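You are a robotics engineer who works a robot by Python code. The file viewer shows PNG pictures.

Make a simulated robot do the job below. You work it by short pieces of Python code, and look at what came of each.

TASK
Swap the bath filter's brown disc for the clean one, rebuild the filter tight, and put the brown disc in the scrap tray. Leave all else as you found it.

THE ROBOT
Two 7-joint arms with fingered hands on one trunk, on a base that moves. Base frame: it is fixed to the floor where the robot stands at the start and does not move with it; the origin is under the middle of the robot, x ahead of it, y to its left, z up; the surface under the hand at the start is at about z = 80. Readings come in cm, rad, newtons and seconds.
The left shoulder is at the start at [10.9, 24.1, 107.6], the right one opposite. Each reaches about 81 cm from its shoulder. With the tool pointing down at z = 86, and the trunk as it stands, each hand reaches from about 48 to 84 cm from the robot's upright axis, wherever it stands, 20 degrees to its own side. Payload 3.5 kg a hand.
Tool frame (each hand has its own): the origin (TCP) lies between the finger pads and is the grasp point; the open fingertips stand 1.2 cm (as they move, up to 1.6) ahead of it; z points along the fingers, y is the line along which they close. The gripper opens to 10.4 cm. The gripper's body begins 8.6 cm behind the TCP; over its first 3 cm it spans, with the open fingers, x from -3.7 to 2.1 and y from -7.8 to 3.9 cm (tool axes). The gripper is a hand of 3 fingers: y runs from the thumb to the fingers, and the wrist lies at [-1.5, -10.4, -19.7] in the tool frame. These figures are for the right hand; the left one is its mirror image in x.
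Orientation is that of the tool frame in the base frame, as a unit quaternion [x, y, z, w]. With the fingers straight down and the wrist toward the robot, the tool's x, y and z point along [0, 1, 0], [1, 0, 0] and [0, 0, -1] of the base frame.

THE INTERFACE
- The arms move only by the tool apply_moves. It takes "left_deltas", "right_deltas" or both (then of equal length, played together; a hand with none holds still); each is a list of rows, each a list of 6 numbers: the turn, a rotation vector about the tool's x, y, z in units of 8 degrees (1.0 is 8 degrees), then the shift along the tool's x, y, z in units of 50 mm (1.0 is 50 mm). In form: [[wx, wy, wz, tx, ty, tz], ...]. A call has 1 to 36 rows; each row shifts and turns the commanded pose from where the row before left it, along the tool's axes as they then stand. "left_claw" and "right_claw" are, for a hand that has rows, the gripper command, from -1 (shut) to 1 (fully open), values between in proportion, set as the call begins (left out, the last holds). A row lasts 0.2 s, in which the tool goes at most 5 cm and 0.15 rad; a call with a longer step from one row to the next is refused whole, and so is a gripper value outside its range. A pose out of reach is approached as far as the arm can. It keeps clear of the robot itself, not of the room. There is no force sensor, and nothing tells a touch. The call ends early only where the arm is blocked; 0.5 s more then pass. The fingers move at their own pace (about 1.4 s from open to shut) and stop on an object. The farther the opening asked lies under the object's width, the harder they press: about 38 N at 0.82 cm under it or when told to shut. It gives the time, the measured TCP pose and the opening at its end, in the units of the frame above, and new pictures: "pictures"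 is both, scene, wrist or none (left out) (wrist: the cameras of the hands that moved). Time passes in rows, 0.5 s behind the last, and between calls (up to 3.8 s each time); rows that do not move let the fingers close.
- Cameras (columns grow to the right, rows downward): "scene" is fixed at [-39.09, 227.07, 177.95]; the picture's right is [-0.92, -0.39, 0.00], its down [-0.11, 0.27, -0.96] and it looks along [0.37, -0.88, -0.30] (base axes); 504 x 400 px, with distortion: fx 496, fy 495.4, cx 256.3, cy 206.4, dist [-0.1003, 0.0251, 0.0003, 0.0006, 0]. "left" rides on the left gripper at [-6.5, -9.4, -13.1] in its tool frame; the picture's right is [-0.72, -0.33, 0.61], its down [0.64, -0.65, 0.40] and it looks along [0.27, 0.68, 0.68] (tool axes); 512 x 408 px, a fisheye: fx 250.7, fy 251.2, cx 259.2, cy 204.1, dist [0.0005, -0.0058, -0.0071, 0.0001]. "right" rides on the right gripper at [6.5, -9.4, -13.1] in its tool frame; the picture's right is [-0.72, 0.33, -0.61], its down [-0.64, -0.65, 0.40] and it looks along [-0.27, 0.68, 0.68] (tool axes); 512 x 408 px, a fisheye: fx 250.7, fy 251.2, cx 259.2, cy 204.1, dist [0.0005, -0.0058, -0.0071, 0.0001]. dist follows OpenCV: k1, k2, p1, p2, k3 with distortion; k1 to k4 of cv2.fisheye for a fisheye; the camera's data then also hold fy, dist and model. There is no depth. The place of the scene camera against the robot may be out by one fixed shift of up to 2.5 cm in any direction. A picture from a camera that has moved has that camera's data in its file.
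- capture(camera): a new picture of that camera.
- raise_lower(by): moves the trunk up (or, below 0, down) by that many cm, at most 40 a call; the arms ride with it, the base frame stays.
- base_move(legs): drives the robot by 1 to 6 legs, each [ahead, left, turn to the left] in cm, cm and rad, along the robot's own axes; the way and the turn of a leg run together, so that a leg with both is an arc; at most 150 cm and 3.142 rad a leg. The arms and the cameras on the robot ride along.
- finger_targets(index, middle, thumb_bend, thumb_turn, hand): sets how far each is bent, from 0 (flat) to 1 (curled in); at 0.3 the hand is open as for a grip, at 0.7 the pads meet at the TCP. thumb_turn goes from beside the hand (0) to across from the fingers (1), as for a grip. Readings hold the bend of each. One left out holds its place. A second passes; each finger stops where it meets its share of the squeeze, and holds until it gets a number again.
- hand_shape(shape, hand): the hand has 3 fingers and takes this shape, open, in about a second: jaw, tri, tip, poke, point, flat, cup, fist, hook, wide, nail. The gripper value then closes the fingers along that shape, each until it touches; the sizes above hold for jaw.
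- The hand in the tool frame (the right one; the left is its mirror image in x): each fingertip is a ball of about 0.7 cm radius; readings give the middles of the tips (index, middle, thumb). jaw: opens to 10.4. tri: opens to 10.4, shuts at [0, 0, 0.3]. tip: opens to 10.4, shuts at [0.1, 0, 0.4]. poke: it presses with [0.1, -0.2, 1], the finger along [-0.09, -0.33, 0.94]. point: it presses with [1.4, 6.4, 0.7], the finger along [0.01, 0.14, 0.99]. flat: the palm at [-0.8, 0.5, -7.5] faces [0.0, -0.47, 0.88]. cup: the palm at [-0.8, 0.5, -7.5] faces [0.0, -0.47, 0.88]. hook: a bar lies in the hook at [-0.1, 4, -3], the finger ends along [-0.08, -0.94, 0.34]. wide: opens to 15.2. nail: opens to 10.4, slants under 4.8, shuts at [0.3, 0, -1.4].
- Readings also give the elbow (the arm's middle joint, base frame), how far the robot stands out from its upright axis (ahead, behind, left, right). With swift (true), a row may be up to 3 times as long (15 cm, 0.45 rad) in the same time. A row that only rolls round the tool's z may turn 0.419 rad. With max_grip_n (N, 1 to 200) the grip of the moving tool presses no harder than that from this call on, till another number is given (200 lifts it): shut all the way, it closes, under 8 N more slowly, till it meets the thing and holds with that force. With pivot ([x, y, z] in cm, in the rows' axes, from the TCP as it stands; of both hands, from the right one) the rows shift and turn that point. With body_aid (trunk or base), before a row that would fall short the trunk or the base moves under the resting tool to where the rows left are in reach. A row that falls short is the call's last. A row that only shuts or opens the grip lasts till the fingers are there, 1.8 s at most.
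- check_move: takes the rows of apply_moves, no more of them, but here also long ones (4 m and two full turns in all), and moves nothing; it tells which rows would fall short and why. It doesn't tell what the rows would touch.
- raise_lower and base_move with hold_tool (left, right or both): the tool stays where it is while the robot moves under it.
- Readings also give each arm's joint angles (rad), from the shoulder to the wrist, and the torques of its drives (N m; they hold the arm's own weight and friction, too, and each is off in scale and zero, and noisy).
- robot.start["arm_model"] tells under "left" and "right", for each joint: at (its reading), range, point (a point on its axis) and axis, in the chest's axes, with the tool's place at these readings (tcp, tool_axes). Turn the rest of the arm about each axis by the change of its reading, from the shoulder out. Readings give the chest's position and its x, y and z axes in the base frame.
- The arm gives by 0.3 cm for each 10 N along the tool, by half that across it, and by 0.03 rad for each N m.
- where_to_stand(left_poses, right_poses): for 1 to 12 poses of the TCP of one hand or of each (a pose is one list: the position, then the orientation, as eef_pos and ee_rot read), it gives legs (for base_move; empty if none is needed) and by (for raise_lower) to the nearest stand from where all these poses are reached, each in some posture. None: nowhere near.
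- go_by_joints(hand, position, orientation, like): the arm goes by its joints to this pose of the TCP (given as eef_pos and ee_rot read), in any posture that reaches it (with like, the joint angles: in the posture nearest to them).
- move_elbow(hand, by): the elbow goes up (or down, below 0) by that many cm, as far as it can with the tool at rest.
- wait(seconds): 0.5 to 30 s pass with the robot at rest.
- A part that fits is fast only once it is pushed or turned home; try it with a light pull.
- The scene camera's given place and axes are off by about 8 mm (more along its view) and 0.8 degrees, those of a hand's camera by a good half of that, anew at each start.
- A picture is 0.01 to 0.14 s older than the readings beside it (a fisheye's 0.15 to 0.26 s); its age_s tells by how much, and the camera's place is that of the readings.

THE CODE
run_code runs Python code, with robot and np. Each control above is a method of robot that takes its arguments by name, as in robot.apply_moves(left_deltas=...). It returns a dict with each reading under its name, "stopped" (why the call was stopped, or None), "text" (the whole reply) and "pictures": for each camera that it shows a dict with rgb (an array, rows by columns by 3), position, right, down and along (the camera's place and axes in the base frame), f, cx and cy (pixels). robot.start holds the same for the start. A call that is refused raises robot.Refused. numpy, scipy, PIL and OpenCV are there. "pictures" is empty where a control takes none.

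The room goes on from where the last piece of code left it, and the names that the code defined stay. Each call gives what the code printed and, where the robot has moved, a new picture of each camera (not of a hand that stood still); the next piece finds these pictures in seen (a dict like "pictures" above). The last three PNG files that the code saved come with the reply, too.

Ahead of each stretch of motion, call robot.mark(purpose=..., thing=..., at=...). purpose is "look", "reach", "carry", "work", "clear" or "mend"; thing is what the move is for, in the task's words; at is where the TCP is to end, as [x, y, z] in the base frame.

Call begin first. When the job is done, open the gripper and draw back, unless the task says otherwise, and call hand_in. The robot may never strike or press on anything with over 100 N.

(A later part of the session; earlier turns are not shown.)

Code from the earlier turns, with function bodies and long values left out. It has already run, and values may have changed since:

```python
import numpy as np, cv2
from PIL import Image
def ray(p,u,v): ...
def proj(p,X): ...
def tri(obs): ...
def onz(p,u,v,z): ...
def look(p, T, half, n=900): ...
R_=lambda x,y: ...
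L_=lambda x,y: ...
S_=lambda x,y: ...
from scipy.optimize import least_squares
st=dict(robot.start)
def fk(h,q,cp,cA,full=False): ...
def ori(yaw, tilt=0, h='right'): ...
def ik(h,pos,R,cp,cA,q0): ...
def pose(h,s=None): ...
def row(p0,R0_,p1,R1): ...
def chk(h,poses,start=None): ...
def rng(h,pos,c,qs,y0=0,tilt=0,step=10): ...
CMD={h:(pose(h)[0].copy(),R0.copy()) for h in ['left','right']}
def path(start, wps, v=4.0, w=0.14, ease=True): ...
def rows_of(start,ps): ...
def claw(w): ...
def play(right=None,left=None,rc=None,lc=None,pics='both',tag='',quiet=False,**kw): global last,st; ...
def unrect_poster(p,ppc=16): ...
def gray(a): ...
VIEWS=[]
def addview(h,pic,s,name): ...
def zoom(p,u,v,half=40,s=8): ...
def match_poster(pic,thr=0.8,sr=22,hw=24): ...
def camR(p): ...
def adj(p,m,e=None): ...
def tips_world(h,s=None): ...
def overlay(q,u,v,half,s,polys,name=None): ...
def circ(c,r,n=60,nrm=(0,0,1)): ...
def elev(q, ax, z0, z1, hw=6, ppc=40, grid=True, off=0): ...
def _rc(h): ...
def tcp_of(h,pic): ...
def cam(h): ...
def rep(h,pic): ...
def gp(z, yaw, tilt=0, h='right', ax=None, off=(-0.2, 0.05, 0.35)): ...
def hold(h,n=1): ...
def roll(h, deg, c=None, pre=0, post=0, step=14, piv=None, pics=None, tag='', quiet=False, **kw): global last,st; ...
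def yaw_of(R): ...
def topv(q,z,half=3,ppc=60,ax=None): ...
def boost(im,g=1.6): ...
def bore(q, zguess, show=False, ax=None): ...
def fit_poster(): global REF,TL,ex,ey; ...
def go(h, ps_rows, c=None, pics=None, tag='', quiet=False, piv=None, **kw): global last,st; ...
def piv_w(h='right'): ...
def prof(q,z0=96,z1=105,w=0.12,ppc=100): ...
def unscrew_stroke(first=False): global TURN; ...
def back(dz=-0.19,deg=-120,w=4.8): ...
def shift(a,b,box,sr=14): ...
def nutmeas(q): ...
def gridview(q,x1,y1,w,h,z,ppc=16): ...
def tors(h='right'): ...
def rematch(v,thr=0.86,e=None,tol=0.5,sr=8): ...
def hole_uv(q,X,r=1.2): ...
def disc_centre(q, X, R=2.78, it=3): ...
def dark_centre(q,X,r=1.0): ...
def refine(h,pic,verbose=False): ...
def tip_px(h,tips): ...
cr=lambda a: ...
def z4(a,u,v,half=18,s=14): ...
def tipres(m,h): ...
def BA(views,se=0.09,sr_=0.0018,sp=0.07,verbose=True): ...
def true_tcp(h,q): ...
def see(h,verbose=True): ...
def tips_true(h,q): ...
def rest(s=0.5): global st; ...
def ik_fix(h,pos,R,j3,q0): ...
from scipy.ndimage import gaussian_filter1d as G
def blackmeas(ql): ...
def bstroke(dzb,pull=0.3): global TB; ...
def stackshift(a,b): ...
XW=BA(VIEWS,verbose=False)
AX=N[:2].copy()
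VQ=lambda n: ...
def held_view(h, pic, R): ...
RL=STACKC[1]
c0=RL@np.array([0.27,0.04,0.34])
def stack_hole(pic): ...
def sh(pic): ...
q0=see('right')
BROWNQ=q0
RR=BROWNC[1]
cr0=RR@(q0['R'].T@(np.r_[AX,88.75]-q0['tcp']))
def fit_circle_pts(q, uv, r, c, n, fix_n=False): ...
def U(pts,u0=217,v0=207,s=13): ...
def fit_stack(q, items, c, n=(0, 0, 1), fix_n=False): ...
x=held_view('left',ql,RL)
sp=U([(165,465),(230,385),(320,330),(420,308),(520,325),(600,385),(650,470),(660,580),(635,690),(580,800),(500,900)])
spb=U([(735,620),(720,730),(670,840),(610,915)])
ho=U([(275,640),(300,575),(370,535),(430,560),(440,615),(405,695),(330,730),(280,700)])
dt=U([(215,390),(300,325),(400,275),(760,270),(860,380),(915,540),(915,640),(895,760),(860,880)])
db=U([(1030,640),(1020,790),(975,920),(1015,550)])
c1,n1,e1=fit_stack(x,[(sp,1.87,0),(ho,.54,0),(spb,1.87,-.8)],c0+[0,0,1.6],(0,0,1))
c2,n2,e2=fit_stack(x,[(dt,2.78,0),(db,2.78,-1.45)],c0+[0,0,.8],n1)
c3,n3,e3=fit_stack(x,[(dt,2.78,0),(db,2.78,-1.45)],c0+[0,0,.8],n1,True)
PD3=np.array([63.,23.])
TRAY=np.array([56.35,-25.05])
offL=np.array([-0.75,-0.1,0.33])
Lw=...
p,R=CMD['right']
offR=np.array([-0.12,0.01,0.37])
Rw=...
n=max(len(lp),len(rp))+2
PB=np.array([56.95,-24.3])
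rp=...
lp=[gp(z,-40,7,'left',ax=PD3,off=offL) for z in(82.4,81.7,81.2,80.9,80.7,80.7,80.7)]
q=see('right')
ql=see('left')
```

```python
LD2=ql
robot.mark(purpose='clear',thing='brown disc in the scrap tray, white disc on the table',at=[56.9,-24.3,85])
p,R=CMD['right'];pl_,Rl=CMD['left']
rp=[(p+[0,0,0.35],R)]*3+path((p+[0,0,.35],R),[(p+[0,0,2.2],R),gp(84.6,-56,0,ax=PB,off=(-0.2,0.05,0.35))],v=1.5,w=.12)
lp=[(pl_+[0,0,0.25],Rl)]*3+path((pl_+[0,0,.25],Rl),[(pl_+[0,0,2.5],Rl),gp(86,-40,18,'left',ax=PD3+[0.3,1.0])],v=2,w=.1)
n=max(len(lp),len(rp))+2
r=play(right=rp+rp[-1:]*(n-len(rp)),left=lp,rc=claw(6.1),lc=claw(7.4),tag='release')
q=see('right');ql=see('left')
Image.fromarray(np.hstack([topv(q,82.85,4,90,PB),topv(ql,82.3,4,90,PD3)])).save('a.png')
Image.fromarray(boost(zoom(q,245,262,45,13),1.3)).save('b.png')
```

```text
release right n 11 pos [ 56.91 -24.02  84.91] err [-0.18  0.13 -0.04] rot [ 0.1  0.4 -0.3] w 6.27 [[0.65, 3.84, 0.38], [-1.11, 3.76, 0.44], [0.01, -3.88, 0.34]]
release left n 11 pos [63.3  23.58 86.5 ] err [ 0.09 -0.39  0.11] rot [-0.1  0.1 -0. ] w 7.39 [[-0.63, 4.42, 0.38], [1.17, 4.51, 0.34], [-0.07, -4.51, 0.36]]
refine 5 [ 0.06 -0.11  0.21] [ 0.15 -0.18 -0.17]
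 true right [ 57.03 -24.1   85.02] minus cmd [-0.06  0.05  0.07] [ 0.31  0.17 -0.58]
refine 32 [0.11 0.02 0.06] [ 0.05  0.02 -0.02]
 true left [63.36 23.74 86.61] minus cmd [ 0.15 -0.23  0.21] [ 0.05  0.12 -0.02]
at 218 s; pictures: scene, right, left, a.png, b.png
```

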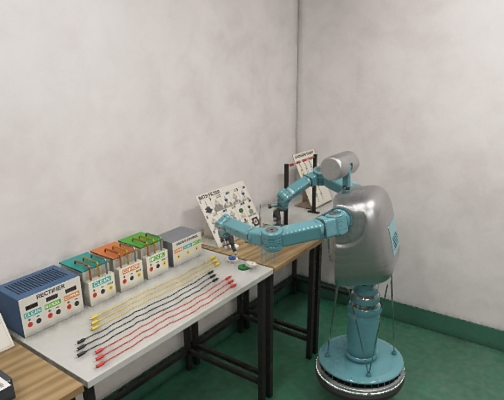

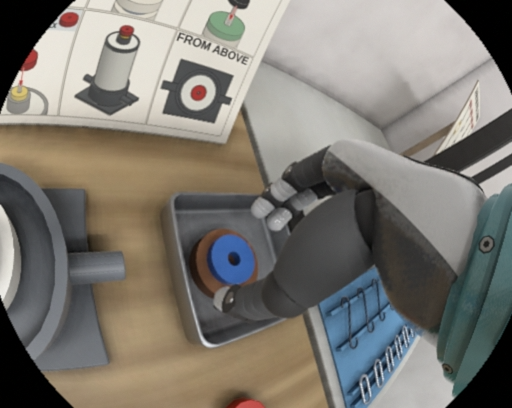

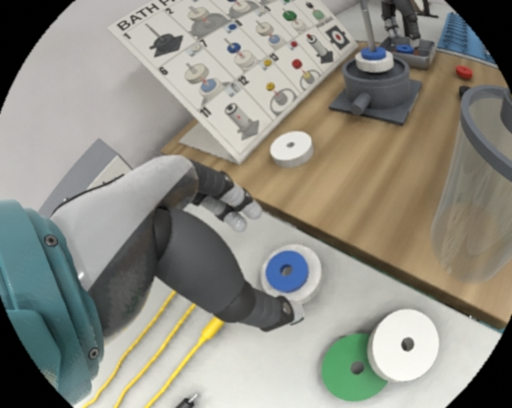

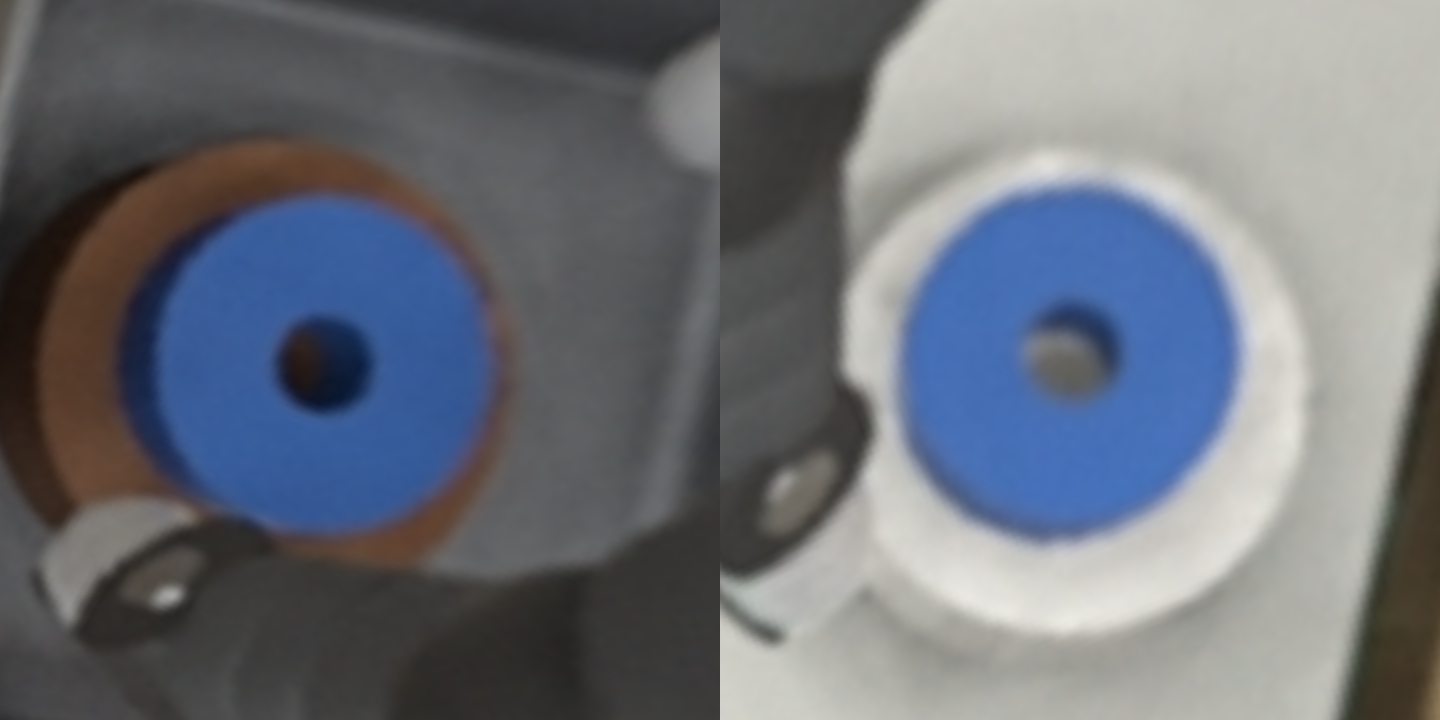

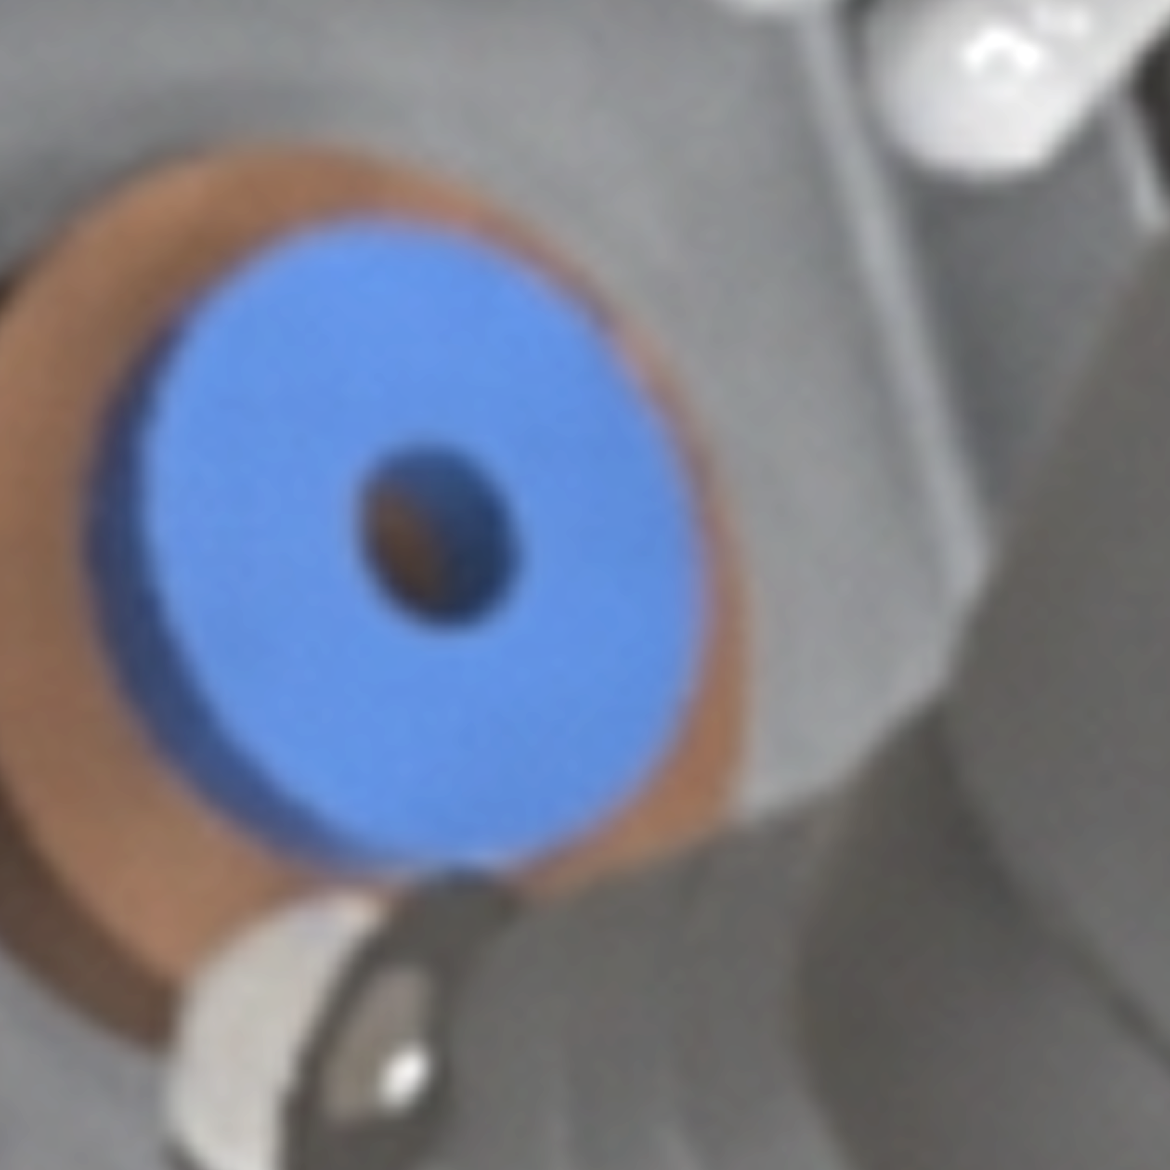

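```python
def edge_fit(q,items,c,n=(0,0,1),fix_n=True,fix_z=False,srs=(3,2,1.3,1.0),free_r=False):
    # items: (radius, offset along normal, 'all'|'near'|'far'); snaps the circles to colour edges
    c=np.array(c,float);n=np.array(n,float);n/=np.linalg.norm(n);img=q['rgb'].astype(np.float32);sc=1.
    for sr in srs:
        obs=[]
        for r,hh,part in items:
            cc=c+hh*n;X=circ(cc,r*sc,72,n);tow=q['position']-cc;tow-=n*(tow@n);tow/=np.linalg.norm(tow);cs=(X-cc)@tow/(r*sc)
            keep={'all':cs>-2,'near':cs>.25,'far':cs<-.1}[part]
            u=proj(q,X);t=np.roll(u,-1,0)-np.roll(u,1,0);t/=np.linalg.norm(t,axis=1)[:,None];nr=np.stack([t[:,1],-t[:,0]],1)
            s=np.arange(-sr-1,sr+1.01,.1);Pp=(u[:,None]+nr[:,None]*s[None,:,None]).astype(np.float32)
            S=cv2.remap(img,Pp[...,0],Pp[...,1],cv2.INTER_CUBIC);D=G(S,4,axis=1,order=1);lum=D@np.array([.3,.59,.11]);g=np.sqrt(lum**2*2+.25*(D**2).sum(2))[:,10:-10]
            j=g.argmax(1);ok=keep&(g.max(1)>.55)&(j>0)&(j<g.shape[1]-1)
            obs.append((u+nr*s[10:-10][j][:,None])[ok])
        o=q['position'];Ds=[np.array([ray(q,*u) for u in uv]).reshape(-1,3) for uv in obs];z0=c[2]
        def unp(x):
            cc=np.array([x[0],x[1],z0 if fix_z else x[2]]);nn=n if fix_n else np.array([x[3],x[4],1.])/np.linalg.norm([x[3],x[4],1.]);return cc,nn,(x[5] if free_r else 1.)
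        def f(x):
            cc,nn,k=unp(x);out=[]
            for D,(r,hh,_) in zip(Ds,items):
                c2=cc+hh*nn;t=((c2-o)@nn)/(D@nn);out.append(np.linalg.norm(o+D*t[:,None]-c2,axis=1)-r*k)
            return np.concatenate(out)
        s=least_squares(f,np.r_[c,n[:2]/n[2],sc],loss='cauchy',f_scale=.025);c,n,sc=unp(s.x)
    info=dict(n_pts=len(s.fun),inl=int((np.abs(s.fun)<.05).sum()),scale=round(float(sc),3))
    return c,n,info
def draw(q,items,c,n,half=45,s=9):
    u=proj(q,c);return overlay(q,int(u[0]),int(u[1]),half,s,[(circ(c+hh*np.array(n),r,72,n),(255,0,0)) for r,hh,_ in items])
SP=[(1.87,0,'all'),(.54,0,'all'),(1.87,-.8,'near')]
c,n,inf=edge_fit(q,SP,[56.9,-23.9,82.85]);print(c,inf,q['R'].T@(c-q['tcp']))
DK=[(2.78,0,'all'),(2.78,-1.45,'near')]
cb,nb,inf=edge_fit(q,DK,c-[0,0,.8]);print(cb,inf)
cl,nl,inf=edge_fit(ql,SP,[63.1,23.1,82.3]);print('L spacer',cl,inf)
cd,nd,inf=edge_fit(ql,DK,cl-[0,0,.8]);print('L disc',cd,inf)
Image.fromarray(np.hstack([draw(q,SP,c,n),draw(ql,DK,cd,nd)])).save('a.png')
```

```text
[ 56.89629154 -23.90605949  82.8544768 ] {'n_pts': 168, 'inl': 165, 'scale': 1.0} [-0.0058577  -0.22056046  2.17033134]
[ 56.74463213 -24.03972623  81.85813896] {'n_pts': 84, 'inl': 76, 'scale': 1.0}
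L spacer [63.14451511 23.04632581 82.16722465] {'n_pts': 161, 'inl': 151, 'scale': 1.0}
L disc [62.99256078 22.92350429 81.46088635] {'n_pts': 76, 'inl': 71, 'scale': 1.0}
at 218 s; pictures: a.png
```

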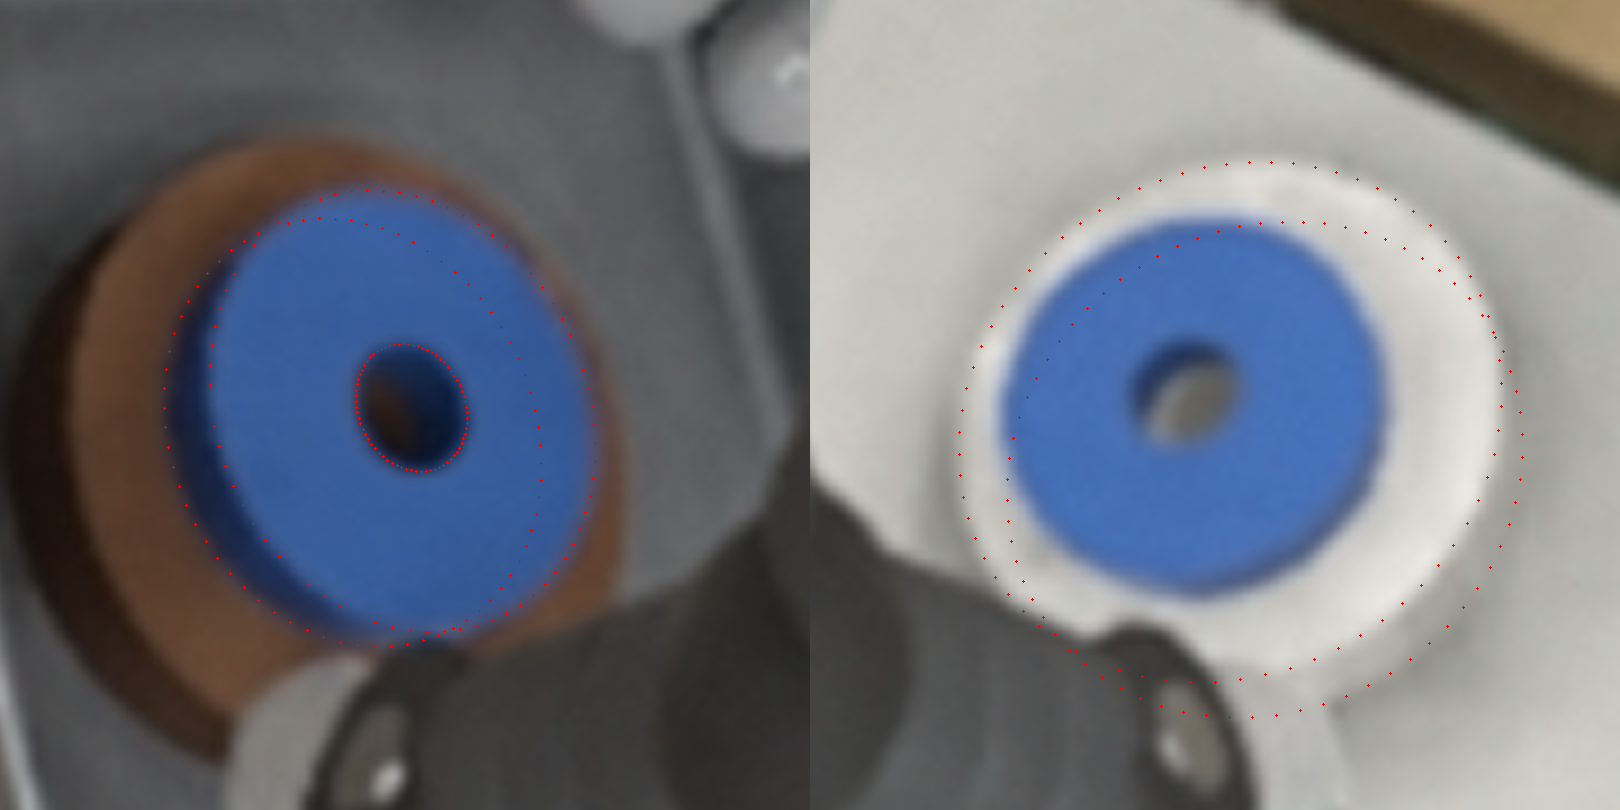

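```python
qq=BROWNQ
print(edge_fit(qq,SP[:1],np.r_[AX,90.05],fix_z=True,free_r=True));print(edge_fit(qq,SP,np.r_[AX,90.05]))
print(edge_fit(qq,DK[:1],np.r_[AX,89.25],fix_z=True,free_r=True));print(edge_fit(qq,DK,np.r_[AX,89.25]))
for nme in['r2','r3','r4','l2','l5','r1']:
    print(nme,edge_fit(VQ(nme),DK[:1],XW['clean'],fix_z=True,free_r=True))
print(edge_fit(q,SP[:1],c),edge_fit(q,DK[:1],cb))
```

```text
(array([60.86202257, -7.89309632, 90.05      ]), array([0., 0., 1.]), {'n_pts': 54, 'inl': 51, 'scale': 1.024})
(array([60.73368206, -7.73371095, 90.34064152]), array([0., 0., 1.]), {'n_pts': 122, 'inl': 116, 'scale': 1.0})
(array([60.85135015, -7.85604171, 89.25      ]), array([0., 0., 1.]), {'n_pts': 28, 'inl': 28, 'scale': 1.004})
(array([60.84335883, -7.84906907, 89.27992189]), array([0., 0., 1.]), {'n_pts': 43, 'inl': 42, 'scale': 1.0})
r2 (array([70.20272468,  7.12248682, 81.34106608]), array([0., 0., 1.]), {'n_pts': 72, 'inl': 72, 'scale': 1.016})
r3 (array([70.20590395,  7.12400665, 81.34106608]), array([0., 0., 1.]), {'n_pts': 72, 'inl': 72, 'scale': 1.016})
r4 (array([70.19630283,  7.11630834, 81.34106608]), array([0., 0., 1.]), {'n_pts': 71, 'inl': 70, 'scale': 1.014})
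l2 (array([70.2027833 ,  7.09243087, 81.34106608]), array([0., 0., 1.]), {'n_pts': 72, 'inl': 69, 'scale': 1.021})
l5 (array([70.19186583,  7.10145264, 81.34106608]), array([0., 0., 1.]), {'n_pts': 72, 'inl': 71, 'scale': 1.018})
r1 (array([70.18821229,  7.07740176, 81.34106608]), array([0., 0., 1.]), {'n_pts': 72, 'inl': 67, 'scale': 1.018})
(array([ 56.89612507, -23.83912351,  82.93780717]), array([0., 0., 1.]), {'n_pts': 71, 'inl': 69, 'scale': 1.0}) (array([ 56.73569736, -23.96337338,  81.95014296]), array([0., 0., 1.]), {'n_pts': 58, 'inl': 54, 'scale': 1.0})
at 218 s; pictures: none, as the robot has not moved
```

```python
SP=[(1.9,0,'all'),(.54,0,'all'),(1.9,-.8,'near')];DK=[(2.8,0,'all'),(2.8,-1.45,'near')]
c,n,inf=edge_fit(q,SP[:1],c);ct=q['R'].T@(c-q['tcp']);print(c,ct)
p,R=CMD['right'];p2=p+R@(ct-[-0.15,0.05,0.33])
robot.mark(purpose='reach',thing='blue spacer on the brown disc',at=p2.round(1).tolist())
r=play(right=[(p+(p2-p)*f,R) for f in(0.35,0.75,1,1,1)],rc=claw(4.8),tag='spacer pre',pics=None);print(tors())
q=see('right');c,n,inf=edge_fit(q,SP[:1],c);ct=q['R'].T@(c-q['tcp']);print(c,ct,inf)
Image.fromarray(draw(q,SP,c,n,55,8)).save('a.png')
```

```text
[ 56.89151794 -24.01071191  82.70100728] [-0.06756768 -0.13490021  2.32324312]
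spacer pre right n 5 pos [ 56.99 -24.    82.83] err [-0.06 -0.05 -0.13] rot [ 0.1  0.4 -0.3] w 4.67 [[0.6, 3.04, 0.34], [-1.09, 3.05, 0.39], [0.01, -3.15, 0.34]]
[14.91, -0.48, 5.47, -1.0, -0.71, 0.14, 0.19]
refine 4 [-0.05  0.01  0.04] [ 0.01 -0.09 -0.12]
 true right [ 57.13 -24.05  82.9 ] minus cmd [ 0.07 -0.11 -0.05] [ 0.09  0.26 -0.39]
[ 56.91974428 -24.13313728  82.49067716] [-0.21465194 -0.04801501  0.41251311] {'n_pts': 59, 'inl': 54, 'scale': 1.0}
at 219 s; pictures: scene, right, a.png
```

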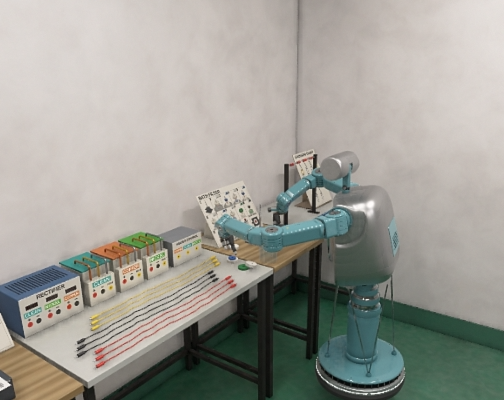

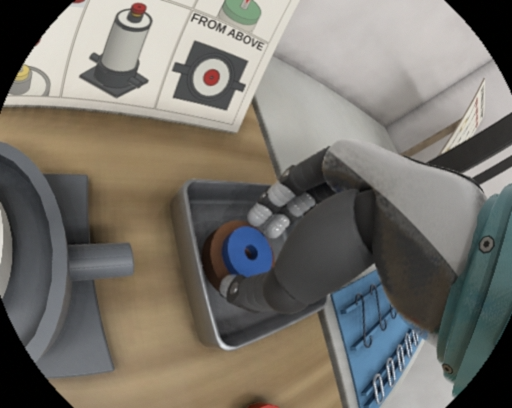

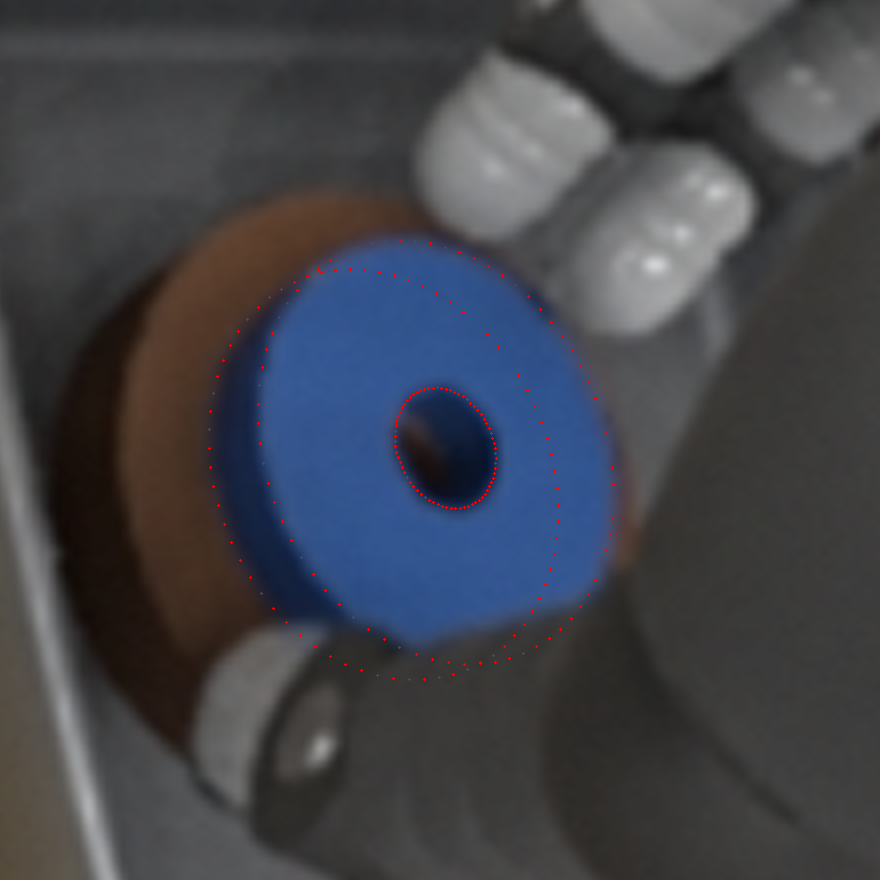

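```python
p,R=CMD['right'];p=p+R@[0,-0.06,0.15]
r=play(right=[(p,R)]*6,rc=-1,tag='grip spacer',pics=None,max_grip_n=8);print(tors())
robot.mark(purpose='carry',thing='blue spacer: onto the clean disc',at=[70.2,7.1,82.4])
r=play(right=[(p+[0,0,d],R) for d in(0.5,1.3,2.3,3.2,3.2,3.2)],tag='lift',pics='both');print(tors())
q=see('right');c,n,inf=edge_fit(q,SP,q['tcp']+q['R']@[-0.2,0,0.25],srs=(4,3,2,1.3,1),fix_n=False);ct=q['R'].T@(c-q['tcp']);print(c,ct,q['R'].T@n,inf)
Image.fromarray(draw(q,SP,c,n,55,8)).save('a.png')
```

```text
grip spacer right n 6 pos [ 57.01 -23.99  82.98] err [-0.01 -0.09  0.17] rot [ 0.2  0.3 -0.3] w 3.56 [[0.67, 2.32, 0.37], [-1.04, 2.47, 0.45], [-0.01, -2.9, 0.37]]
[13.57, 0.39, 4.91, -1.02, -0.29, -0.07, 0.07]
lift right n 6 pos [ 56.98 -23.85  86.1 ] err [-0.04  0.05  0.09] rot [ 0.2  0.3 -0.4] w 3.55 [[0.67, 2.32, 0.37], [-1.04, 2.47, 0.45], [0.01, -2.78, 0.35]]
[15.15, -0.96, 5.63, -1.26, -0.78, 0.13, 0.19]
refine 6 [ 0.   -0.06 -0.02] [-0.01 -0.08 -0.08]
 true right [ 57.   -23.96  85.99] minus cmd [-0.02 -0.06 -0.01] [ 0.14  0.25 -0.39]
[ 56.69323319 -23.87063964  85.59933464] [-0.20900046 -0.24362212  0.39534391] [ 0.03317064 -0.00752363 -0.99942138] {'n_pts': 148, 'inl': 142, 'scale': 1.0}
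at 222 s; pictures: scene, right, a.png
```

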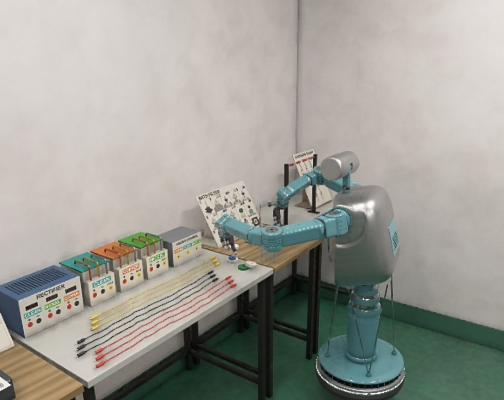

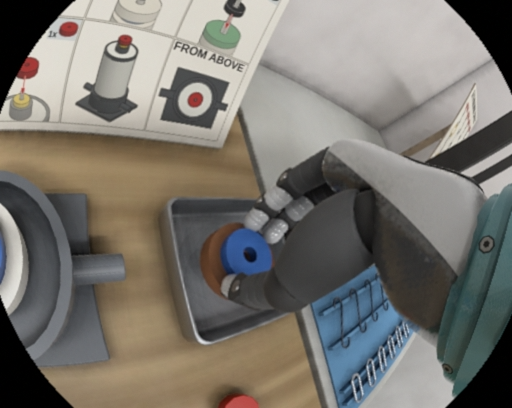

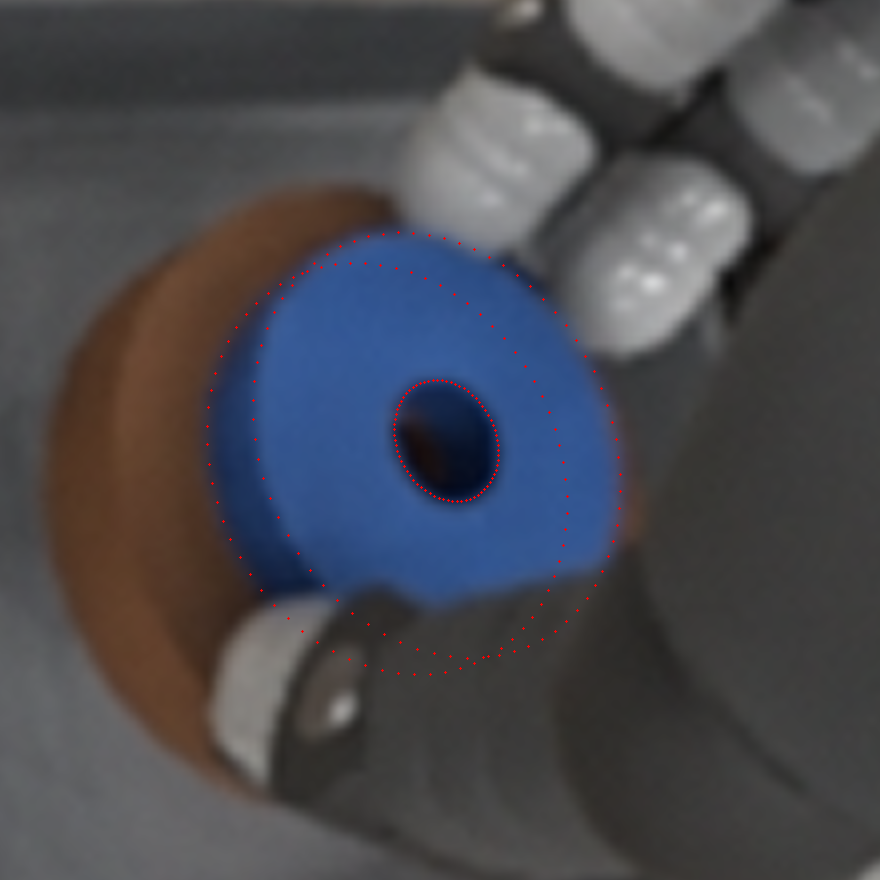

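```python
robot.mark(purpose='mend',thing='brown disc: back into the scrap tray',at=(CMD['right'][0]-[0,0,3.1]).round(1).tolist())
p,R=CMD['right']
r=play(right=[(p-[0,0,d],R) for d in(1,2.1,2.8,3.1,3.1)],tag='down',pics=None);print(tors())
p,R=CMD['right']
r=play(right=hold('right',3)+[(p+[0,0,d],R) for d in(0.8,2.0,2.5)],rc=claw(5.6),tag='open',pics=None)
r=robot.hand_shape(shape='nail',hand='right');st={k:v for k,v in r.items() if k!='pictures'};print(r['text'])
q=see('right');c,n,inf=edge_fit(q,SP,[56.8,-24,82.65],srs=(5,3,2,1.3,1));print(c,inf)
Image.fromarray(q['rgb']).resize((1024,816),Image.LANCZOS).save('a.png')
```

```text
down right n 5 pos [ 56.92 -23.93  82.95] err [-0.1  -0.03  0.04] rot [ 0.1  0.4 -0.3] w 3.55 [[0.67, 2.32, 0.37], [-1.04, 2.47, 0.45], [0.01, -2.78, 0.35]]
[14.93, -0.63, 5.45, -1.18, -0.87, 0.12, 0.24]
open right n 6 pos [ 57.11 -23.83  85.45] err [0.09 0.07 0.04] rot [ 0.1  0.4 -0.3] w 5.46 [[0.63, 3.51, 0.39], [-1.14, 3.43, 0.36], [0.0, -3.52, 0.26]]
clock: 226.0
left_eef_pos: [63.3, 23.58, 86.49]
left_ee_rot: [0.895, 0.417, -0.143, 0.066]
left_width: 7.39
left_shape: jaw
left_bend: [0.41, 0.41, 0.42, 0.99]
left_fingertips: [[-0.63, 4.42, 0.38], [1.17, 4.51, 0.34], [-0.07, -4.51, 0.36]]
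left_joint angles: [1.662, 0.827, -1.367, 1.241, 1.927, -1.079, -0.309]
left_joint torques: [12.78, -0.04, 6.01, -0.42, 0.38, 0.53, 0.1]
left_elbow: [33.11, 44.16, 104.29]
right_eef_pos: [57.12, -23.82, 85.44]
right_ee_rot: [0.957, 0.29, -0.003, -0.002]
right_width: 10.41
right_shape: nail
right_bend: [0.3, 0.9, 0.33, 0.98]
right_fingertips: [[0.01, 5.84, 0.22], [-0.91, -0.43, -4.21], [-0.04, -5.83, 0.21]]
right_joint angles: [2.068, 0.623, -1.948, 1.831, -1.967, 1.665, -0.956]
right_joint torques: [14.92, -0.48, 5.58, -1.1, -0.74, 0.1, 0.17]
right_elbow: [36.62, -39.37, 112.2]
trunk travel left (down, up): [-17.0, 58.4]
robot x, y, heading: [0.17, 0.12, 0.005]
stands out: [70.7, 24.0, 51.0, 46.5]
chest position: [9.09, 0.04, 107.71]
chest axes: [[0.9674, 0.0, -0.2534], [0.0, 1.0, 0.0], [0.2534, 0.0, 0.9674]]
refine 6 [ 0.03  0.07 -0.02] [-0.03 -0.08 -0.05]
 true right [ 57.09 -23.86  85.38] minus cmd [ 0.07  0.04 -0.03] [ 0.09  0.19 -0.46]
[ 56.86845098 -23.95460008  82.50645053] {'n_pts': 171, 'inl': 169, 'scale': 1.0}
at 226 s; pictures: scene, right, a.png
```

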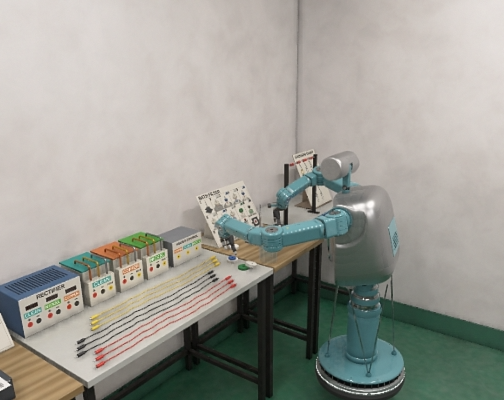

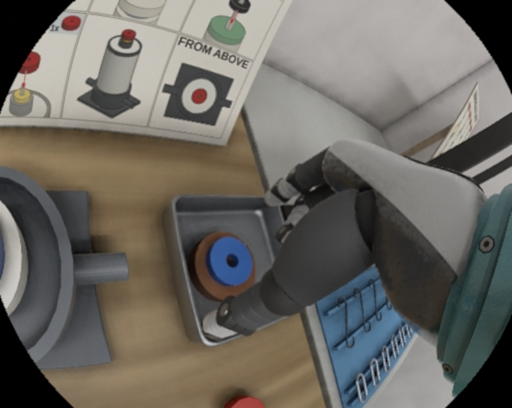

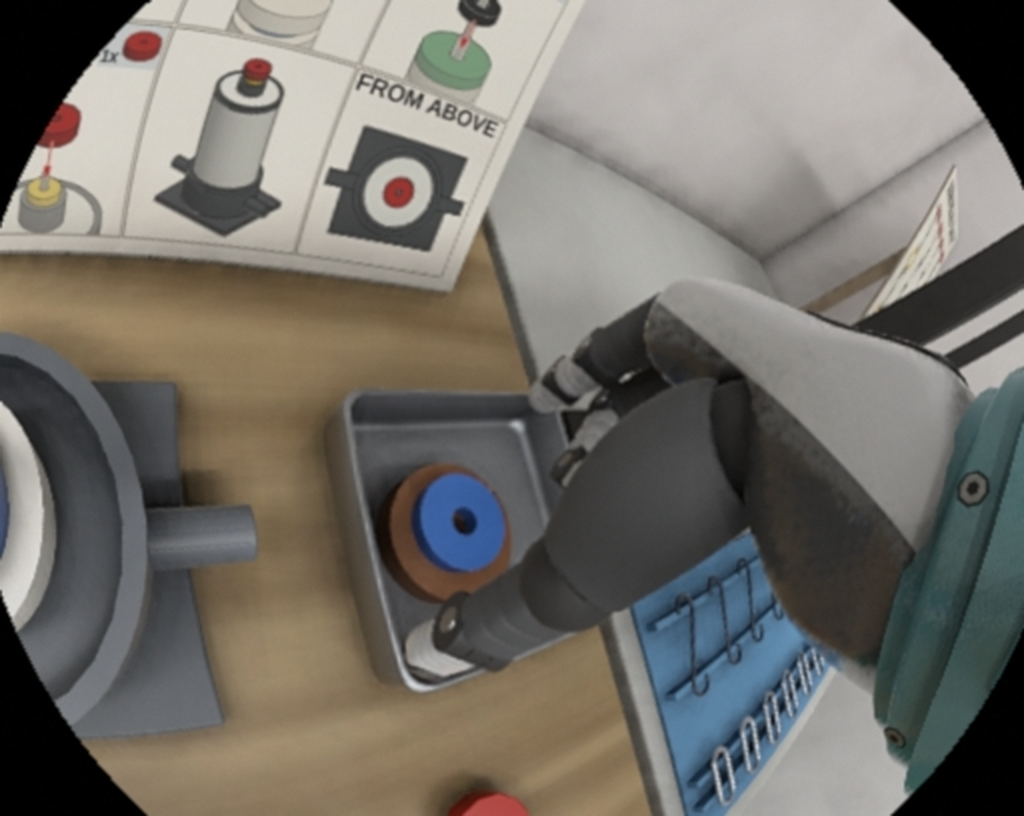

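```python
SPW=np.array([56.87,-23.92,82.6])
robot.mark(purpose='reach',thing='blue spacer on the brown disc',at=[56.9,-23.9,82.5])
p,R=CMD['right'];e=q['tcp']-p
t=np.r_[SPW[:2]-e[:2],84.2]
r=play(right=[(p,R)]*2+[(p+(t-p)*f,R) for f in(.3,.7,1,1,1)],rc=claw(4.6),tag='nail pre',pics=None);print(st['right_bend'])
q=see('right');c,n,inf=edge_fit(q,SP,SPW);print(c,q['R'].T@(c-q['tcp']),inf)
overlay(q,255,250,65,8,[(circ(t,.7,30,t-q['position']),(0,255,0)) for t in tips_true('right',q)],'a.png');
ql=see('left',False);Image.fromarray(look(ql,[56.9,-23.9,85],8,700)).save('b.png')
```

```text
nail pre right n 7 pos [ 56.67 -23.86  84.19] err [-0.13  0.1  -0.01] rot [ 0.1  0.4 -0.3] w 4.58 [[0.17, 3.0, -1.39], [-0.88, -0.42, -4.73], [0.13, -2.88, -1.45]]
[0.61, 0.93, 0.4, 1.0]
refine 5 [ 0.06 -0.02 -0.03] [-0.05 -0.08 -0.03]
 true right [ 56.85 -23.97  84.16] minus cmd [ 0.05 -0.01 -0.04] [ 0.16  0.28 -0.4 ]
[ 56.87955264 -23.98039348  82.49592181] [0.02011591 0.03622998 1.66009148] {'n_pts': 162, 'inl': 158, 'scale': 1.0}
at 229 s; pictures: scene, right, a.png, b.png
```

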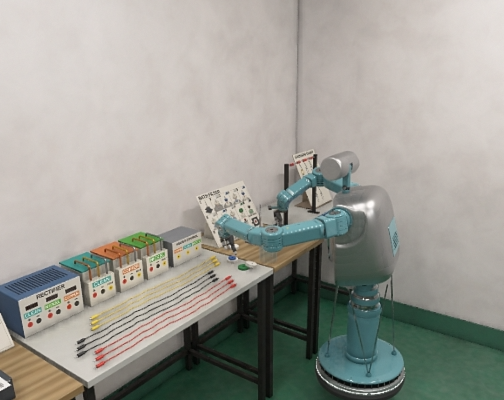

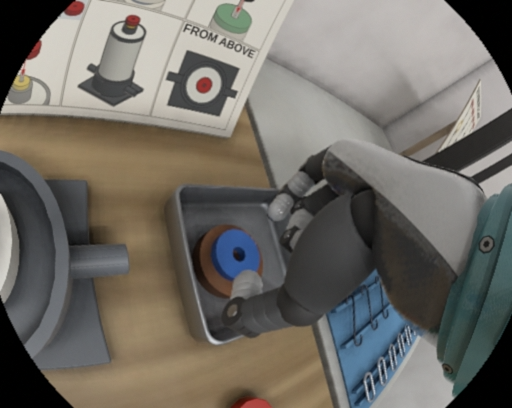

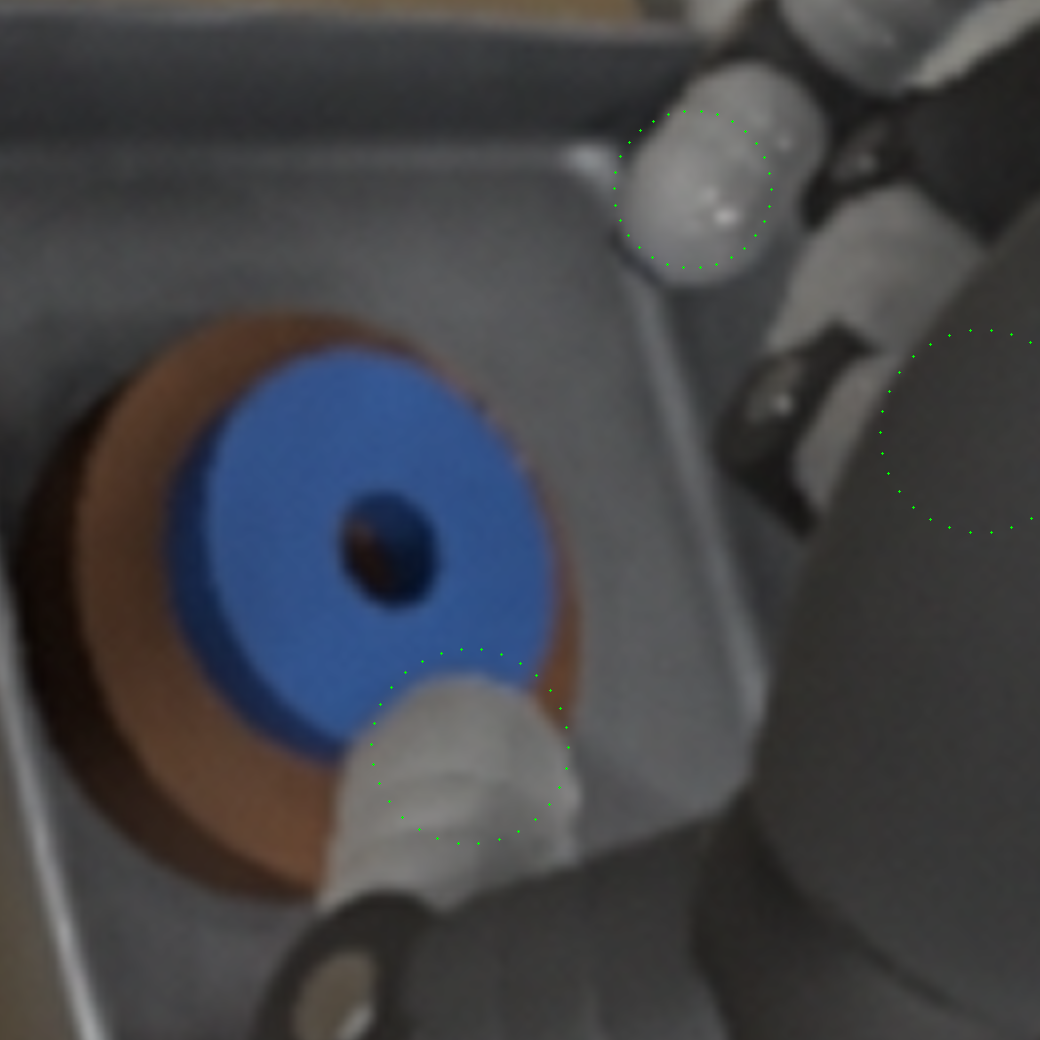

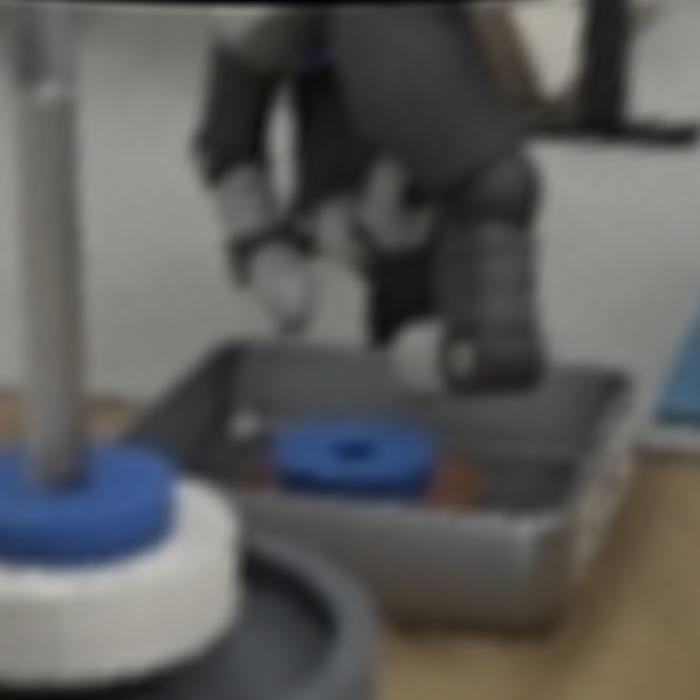

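```python
def look_uv(p,T,half,n,x,y):
    T=np.array(T,float);a=T-p['position'];a/=np.linalg.norm(a);r=np.cross(a,[0,0,1.]);r/=np.linalg.norm(r);d=np.cross(a,r)
    return proj(p,T+r*(x/n*2-1)*half+d*(y/n*2-1)*half)
X,e=tri([(q,190+335/8,185+988/8),(ql,*look_uv(ql,[56.9,-23.9,85],8,700,460,357))]);print(X,e,q['R'].T@(X-q['tcp']))
Image.fromarray(gridview(q,65,-16,18,18,82.9,50)).save('a.png')
Image.fromarray(zoom(q,255,290,65,8)).save('b.png')
```

```text
[ 54.46822578 -19.20409207  86.3615444 ] [array([0.9, 1.2]), array([-0.4,  0.1])] [ 0.64515942 -5.29560056 -2.1806759 ]
at 229 s; pictures: a.png, b.png
```

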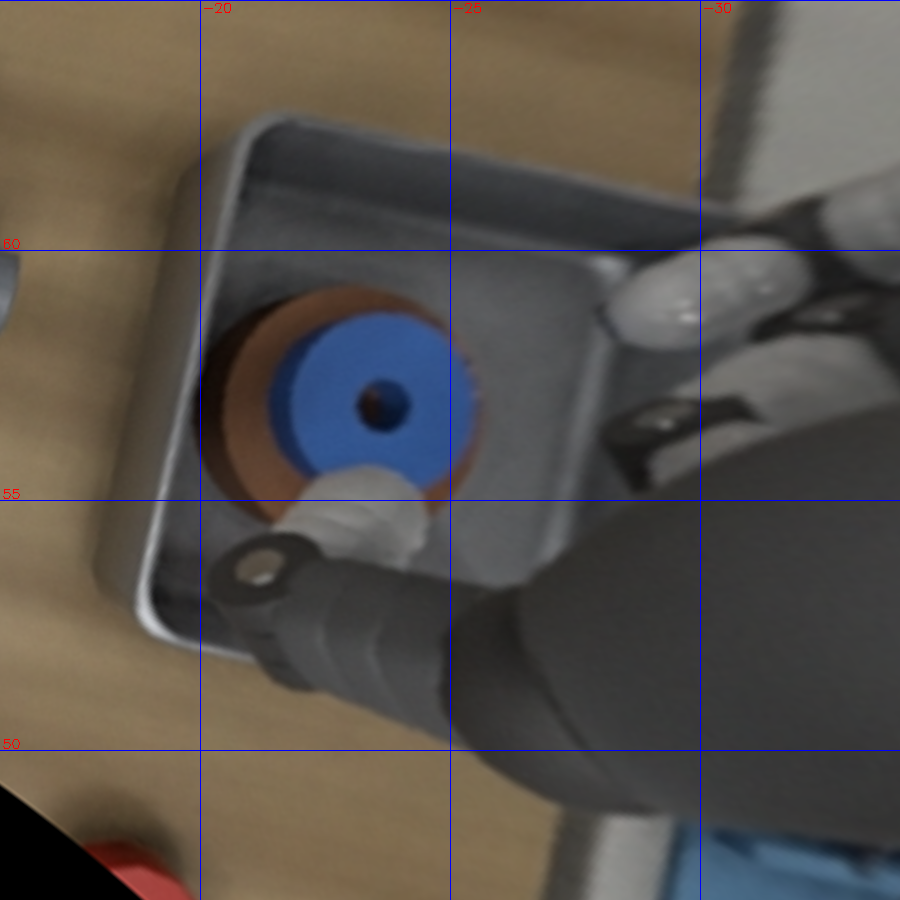

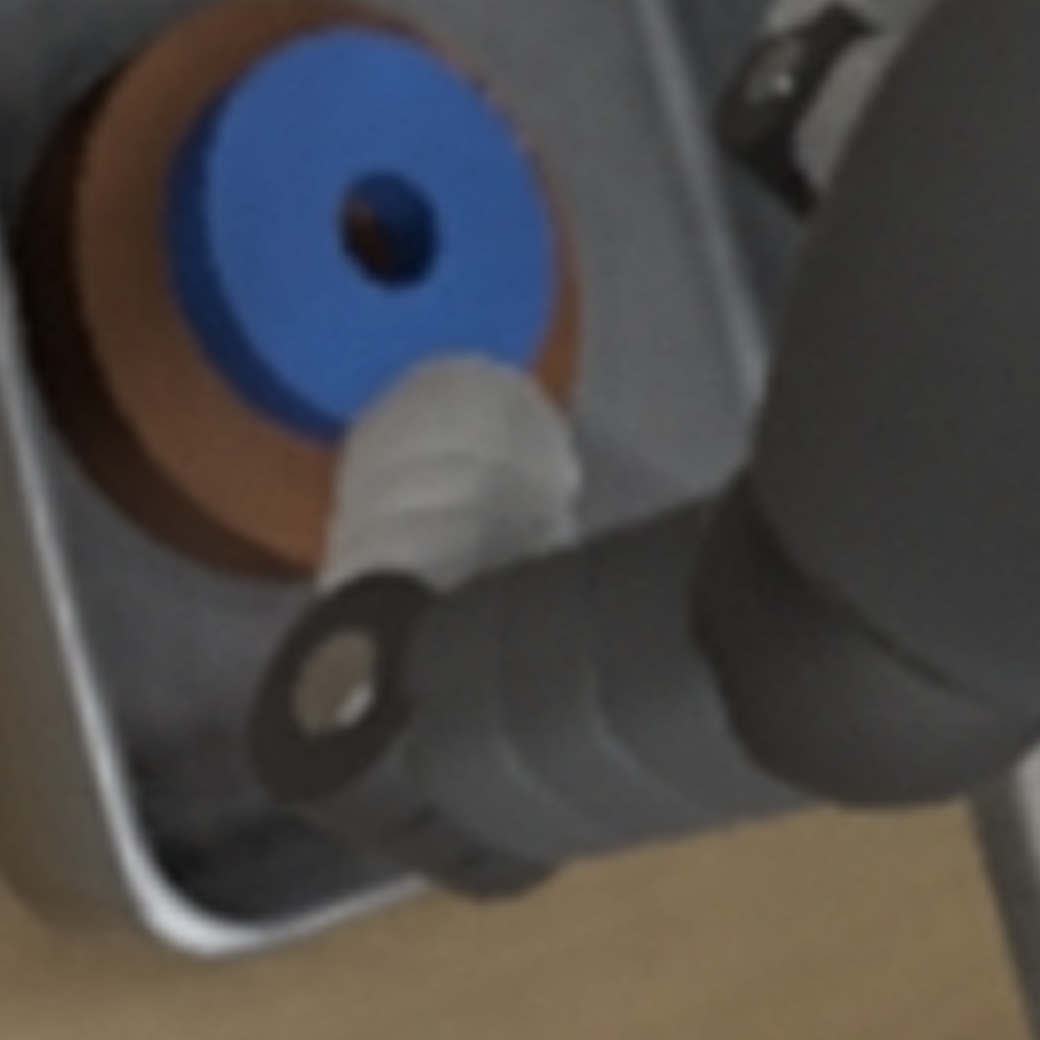

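```python
e=q['tcp']-CMD['right'][0];SPW=c.copy()
R=ori(-49.6);t=np.r_[SPW[:2],0]-R@[0.15,-0.1,0]-e
p0,R0c=CMD['right']
ps=[(np.r_[(p0[:2]+t[:2])/2,83.7],ori(-53))]+[(np.r_[t[:2],z],R) for z in(82.9,82.1,81.55,81.2,81.2,81.2)]
r=play(right=ps,rc=claw(4.3),tag='nail down',pics=None);print(tors())
q=see('right');c,n,inf=edge_fit(q,SP,SPW);print(c,q['R'].T@(c-q['tcp']),inf)
overlay(q,270,250,65,8,[(circ(t,.7,30,t-q['position']),(0,255,0)) for t in tips_true('right',q)],'a.png');
ql=see('left',False);Image.fromarray(look(ql,[56.9,-23.9,84],7,700)).save('b.png')
```

```text
nail down right n 7 pos [ 56.8  -24.25  81.26] err [ 0.02 -0.11  0.06] rot [ 0.1  0.4 -0.4] w 4.3 [[0.09, 2.92, -1.42], [-0.88, -0.42, -4.73], [0.02, -2.92, -1.54]]
[14.45, -0.22, 5.39, -0.65, -0.88, 0.11, 0.24]
refine 4 [-0.08 -0.04  0.  ] [-0.04 -0.01  0.  ]
 true right [ 56.83 -24.27  81.14] minus cmd [ 0.04 -0.13 -0.06] [ 0.09  0.38 -0.41]
[ 56.8519505  -23.94928716  82.56748937] [ 0.21931905 -0.23796361 -1.42825589] {'n_pts': 157, 'inl': 150, 'scale': 1.0}
at 230 s; pictures: scene, right, a.png, b.png
```

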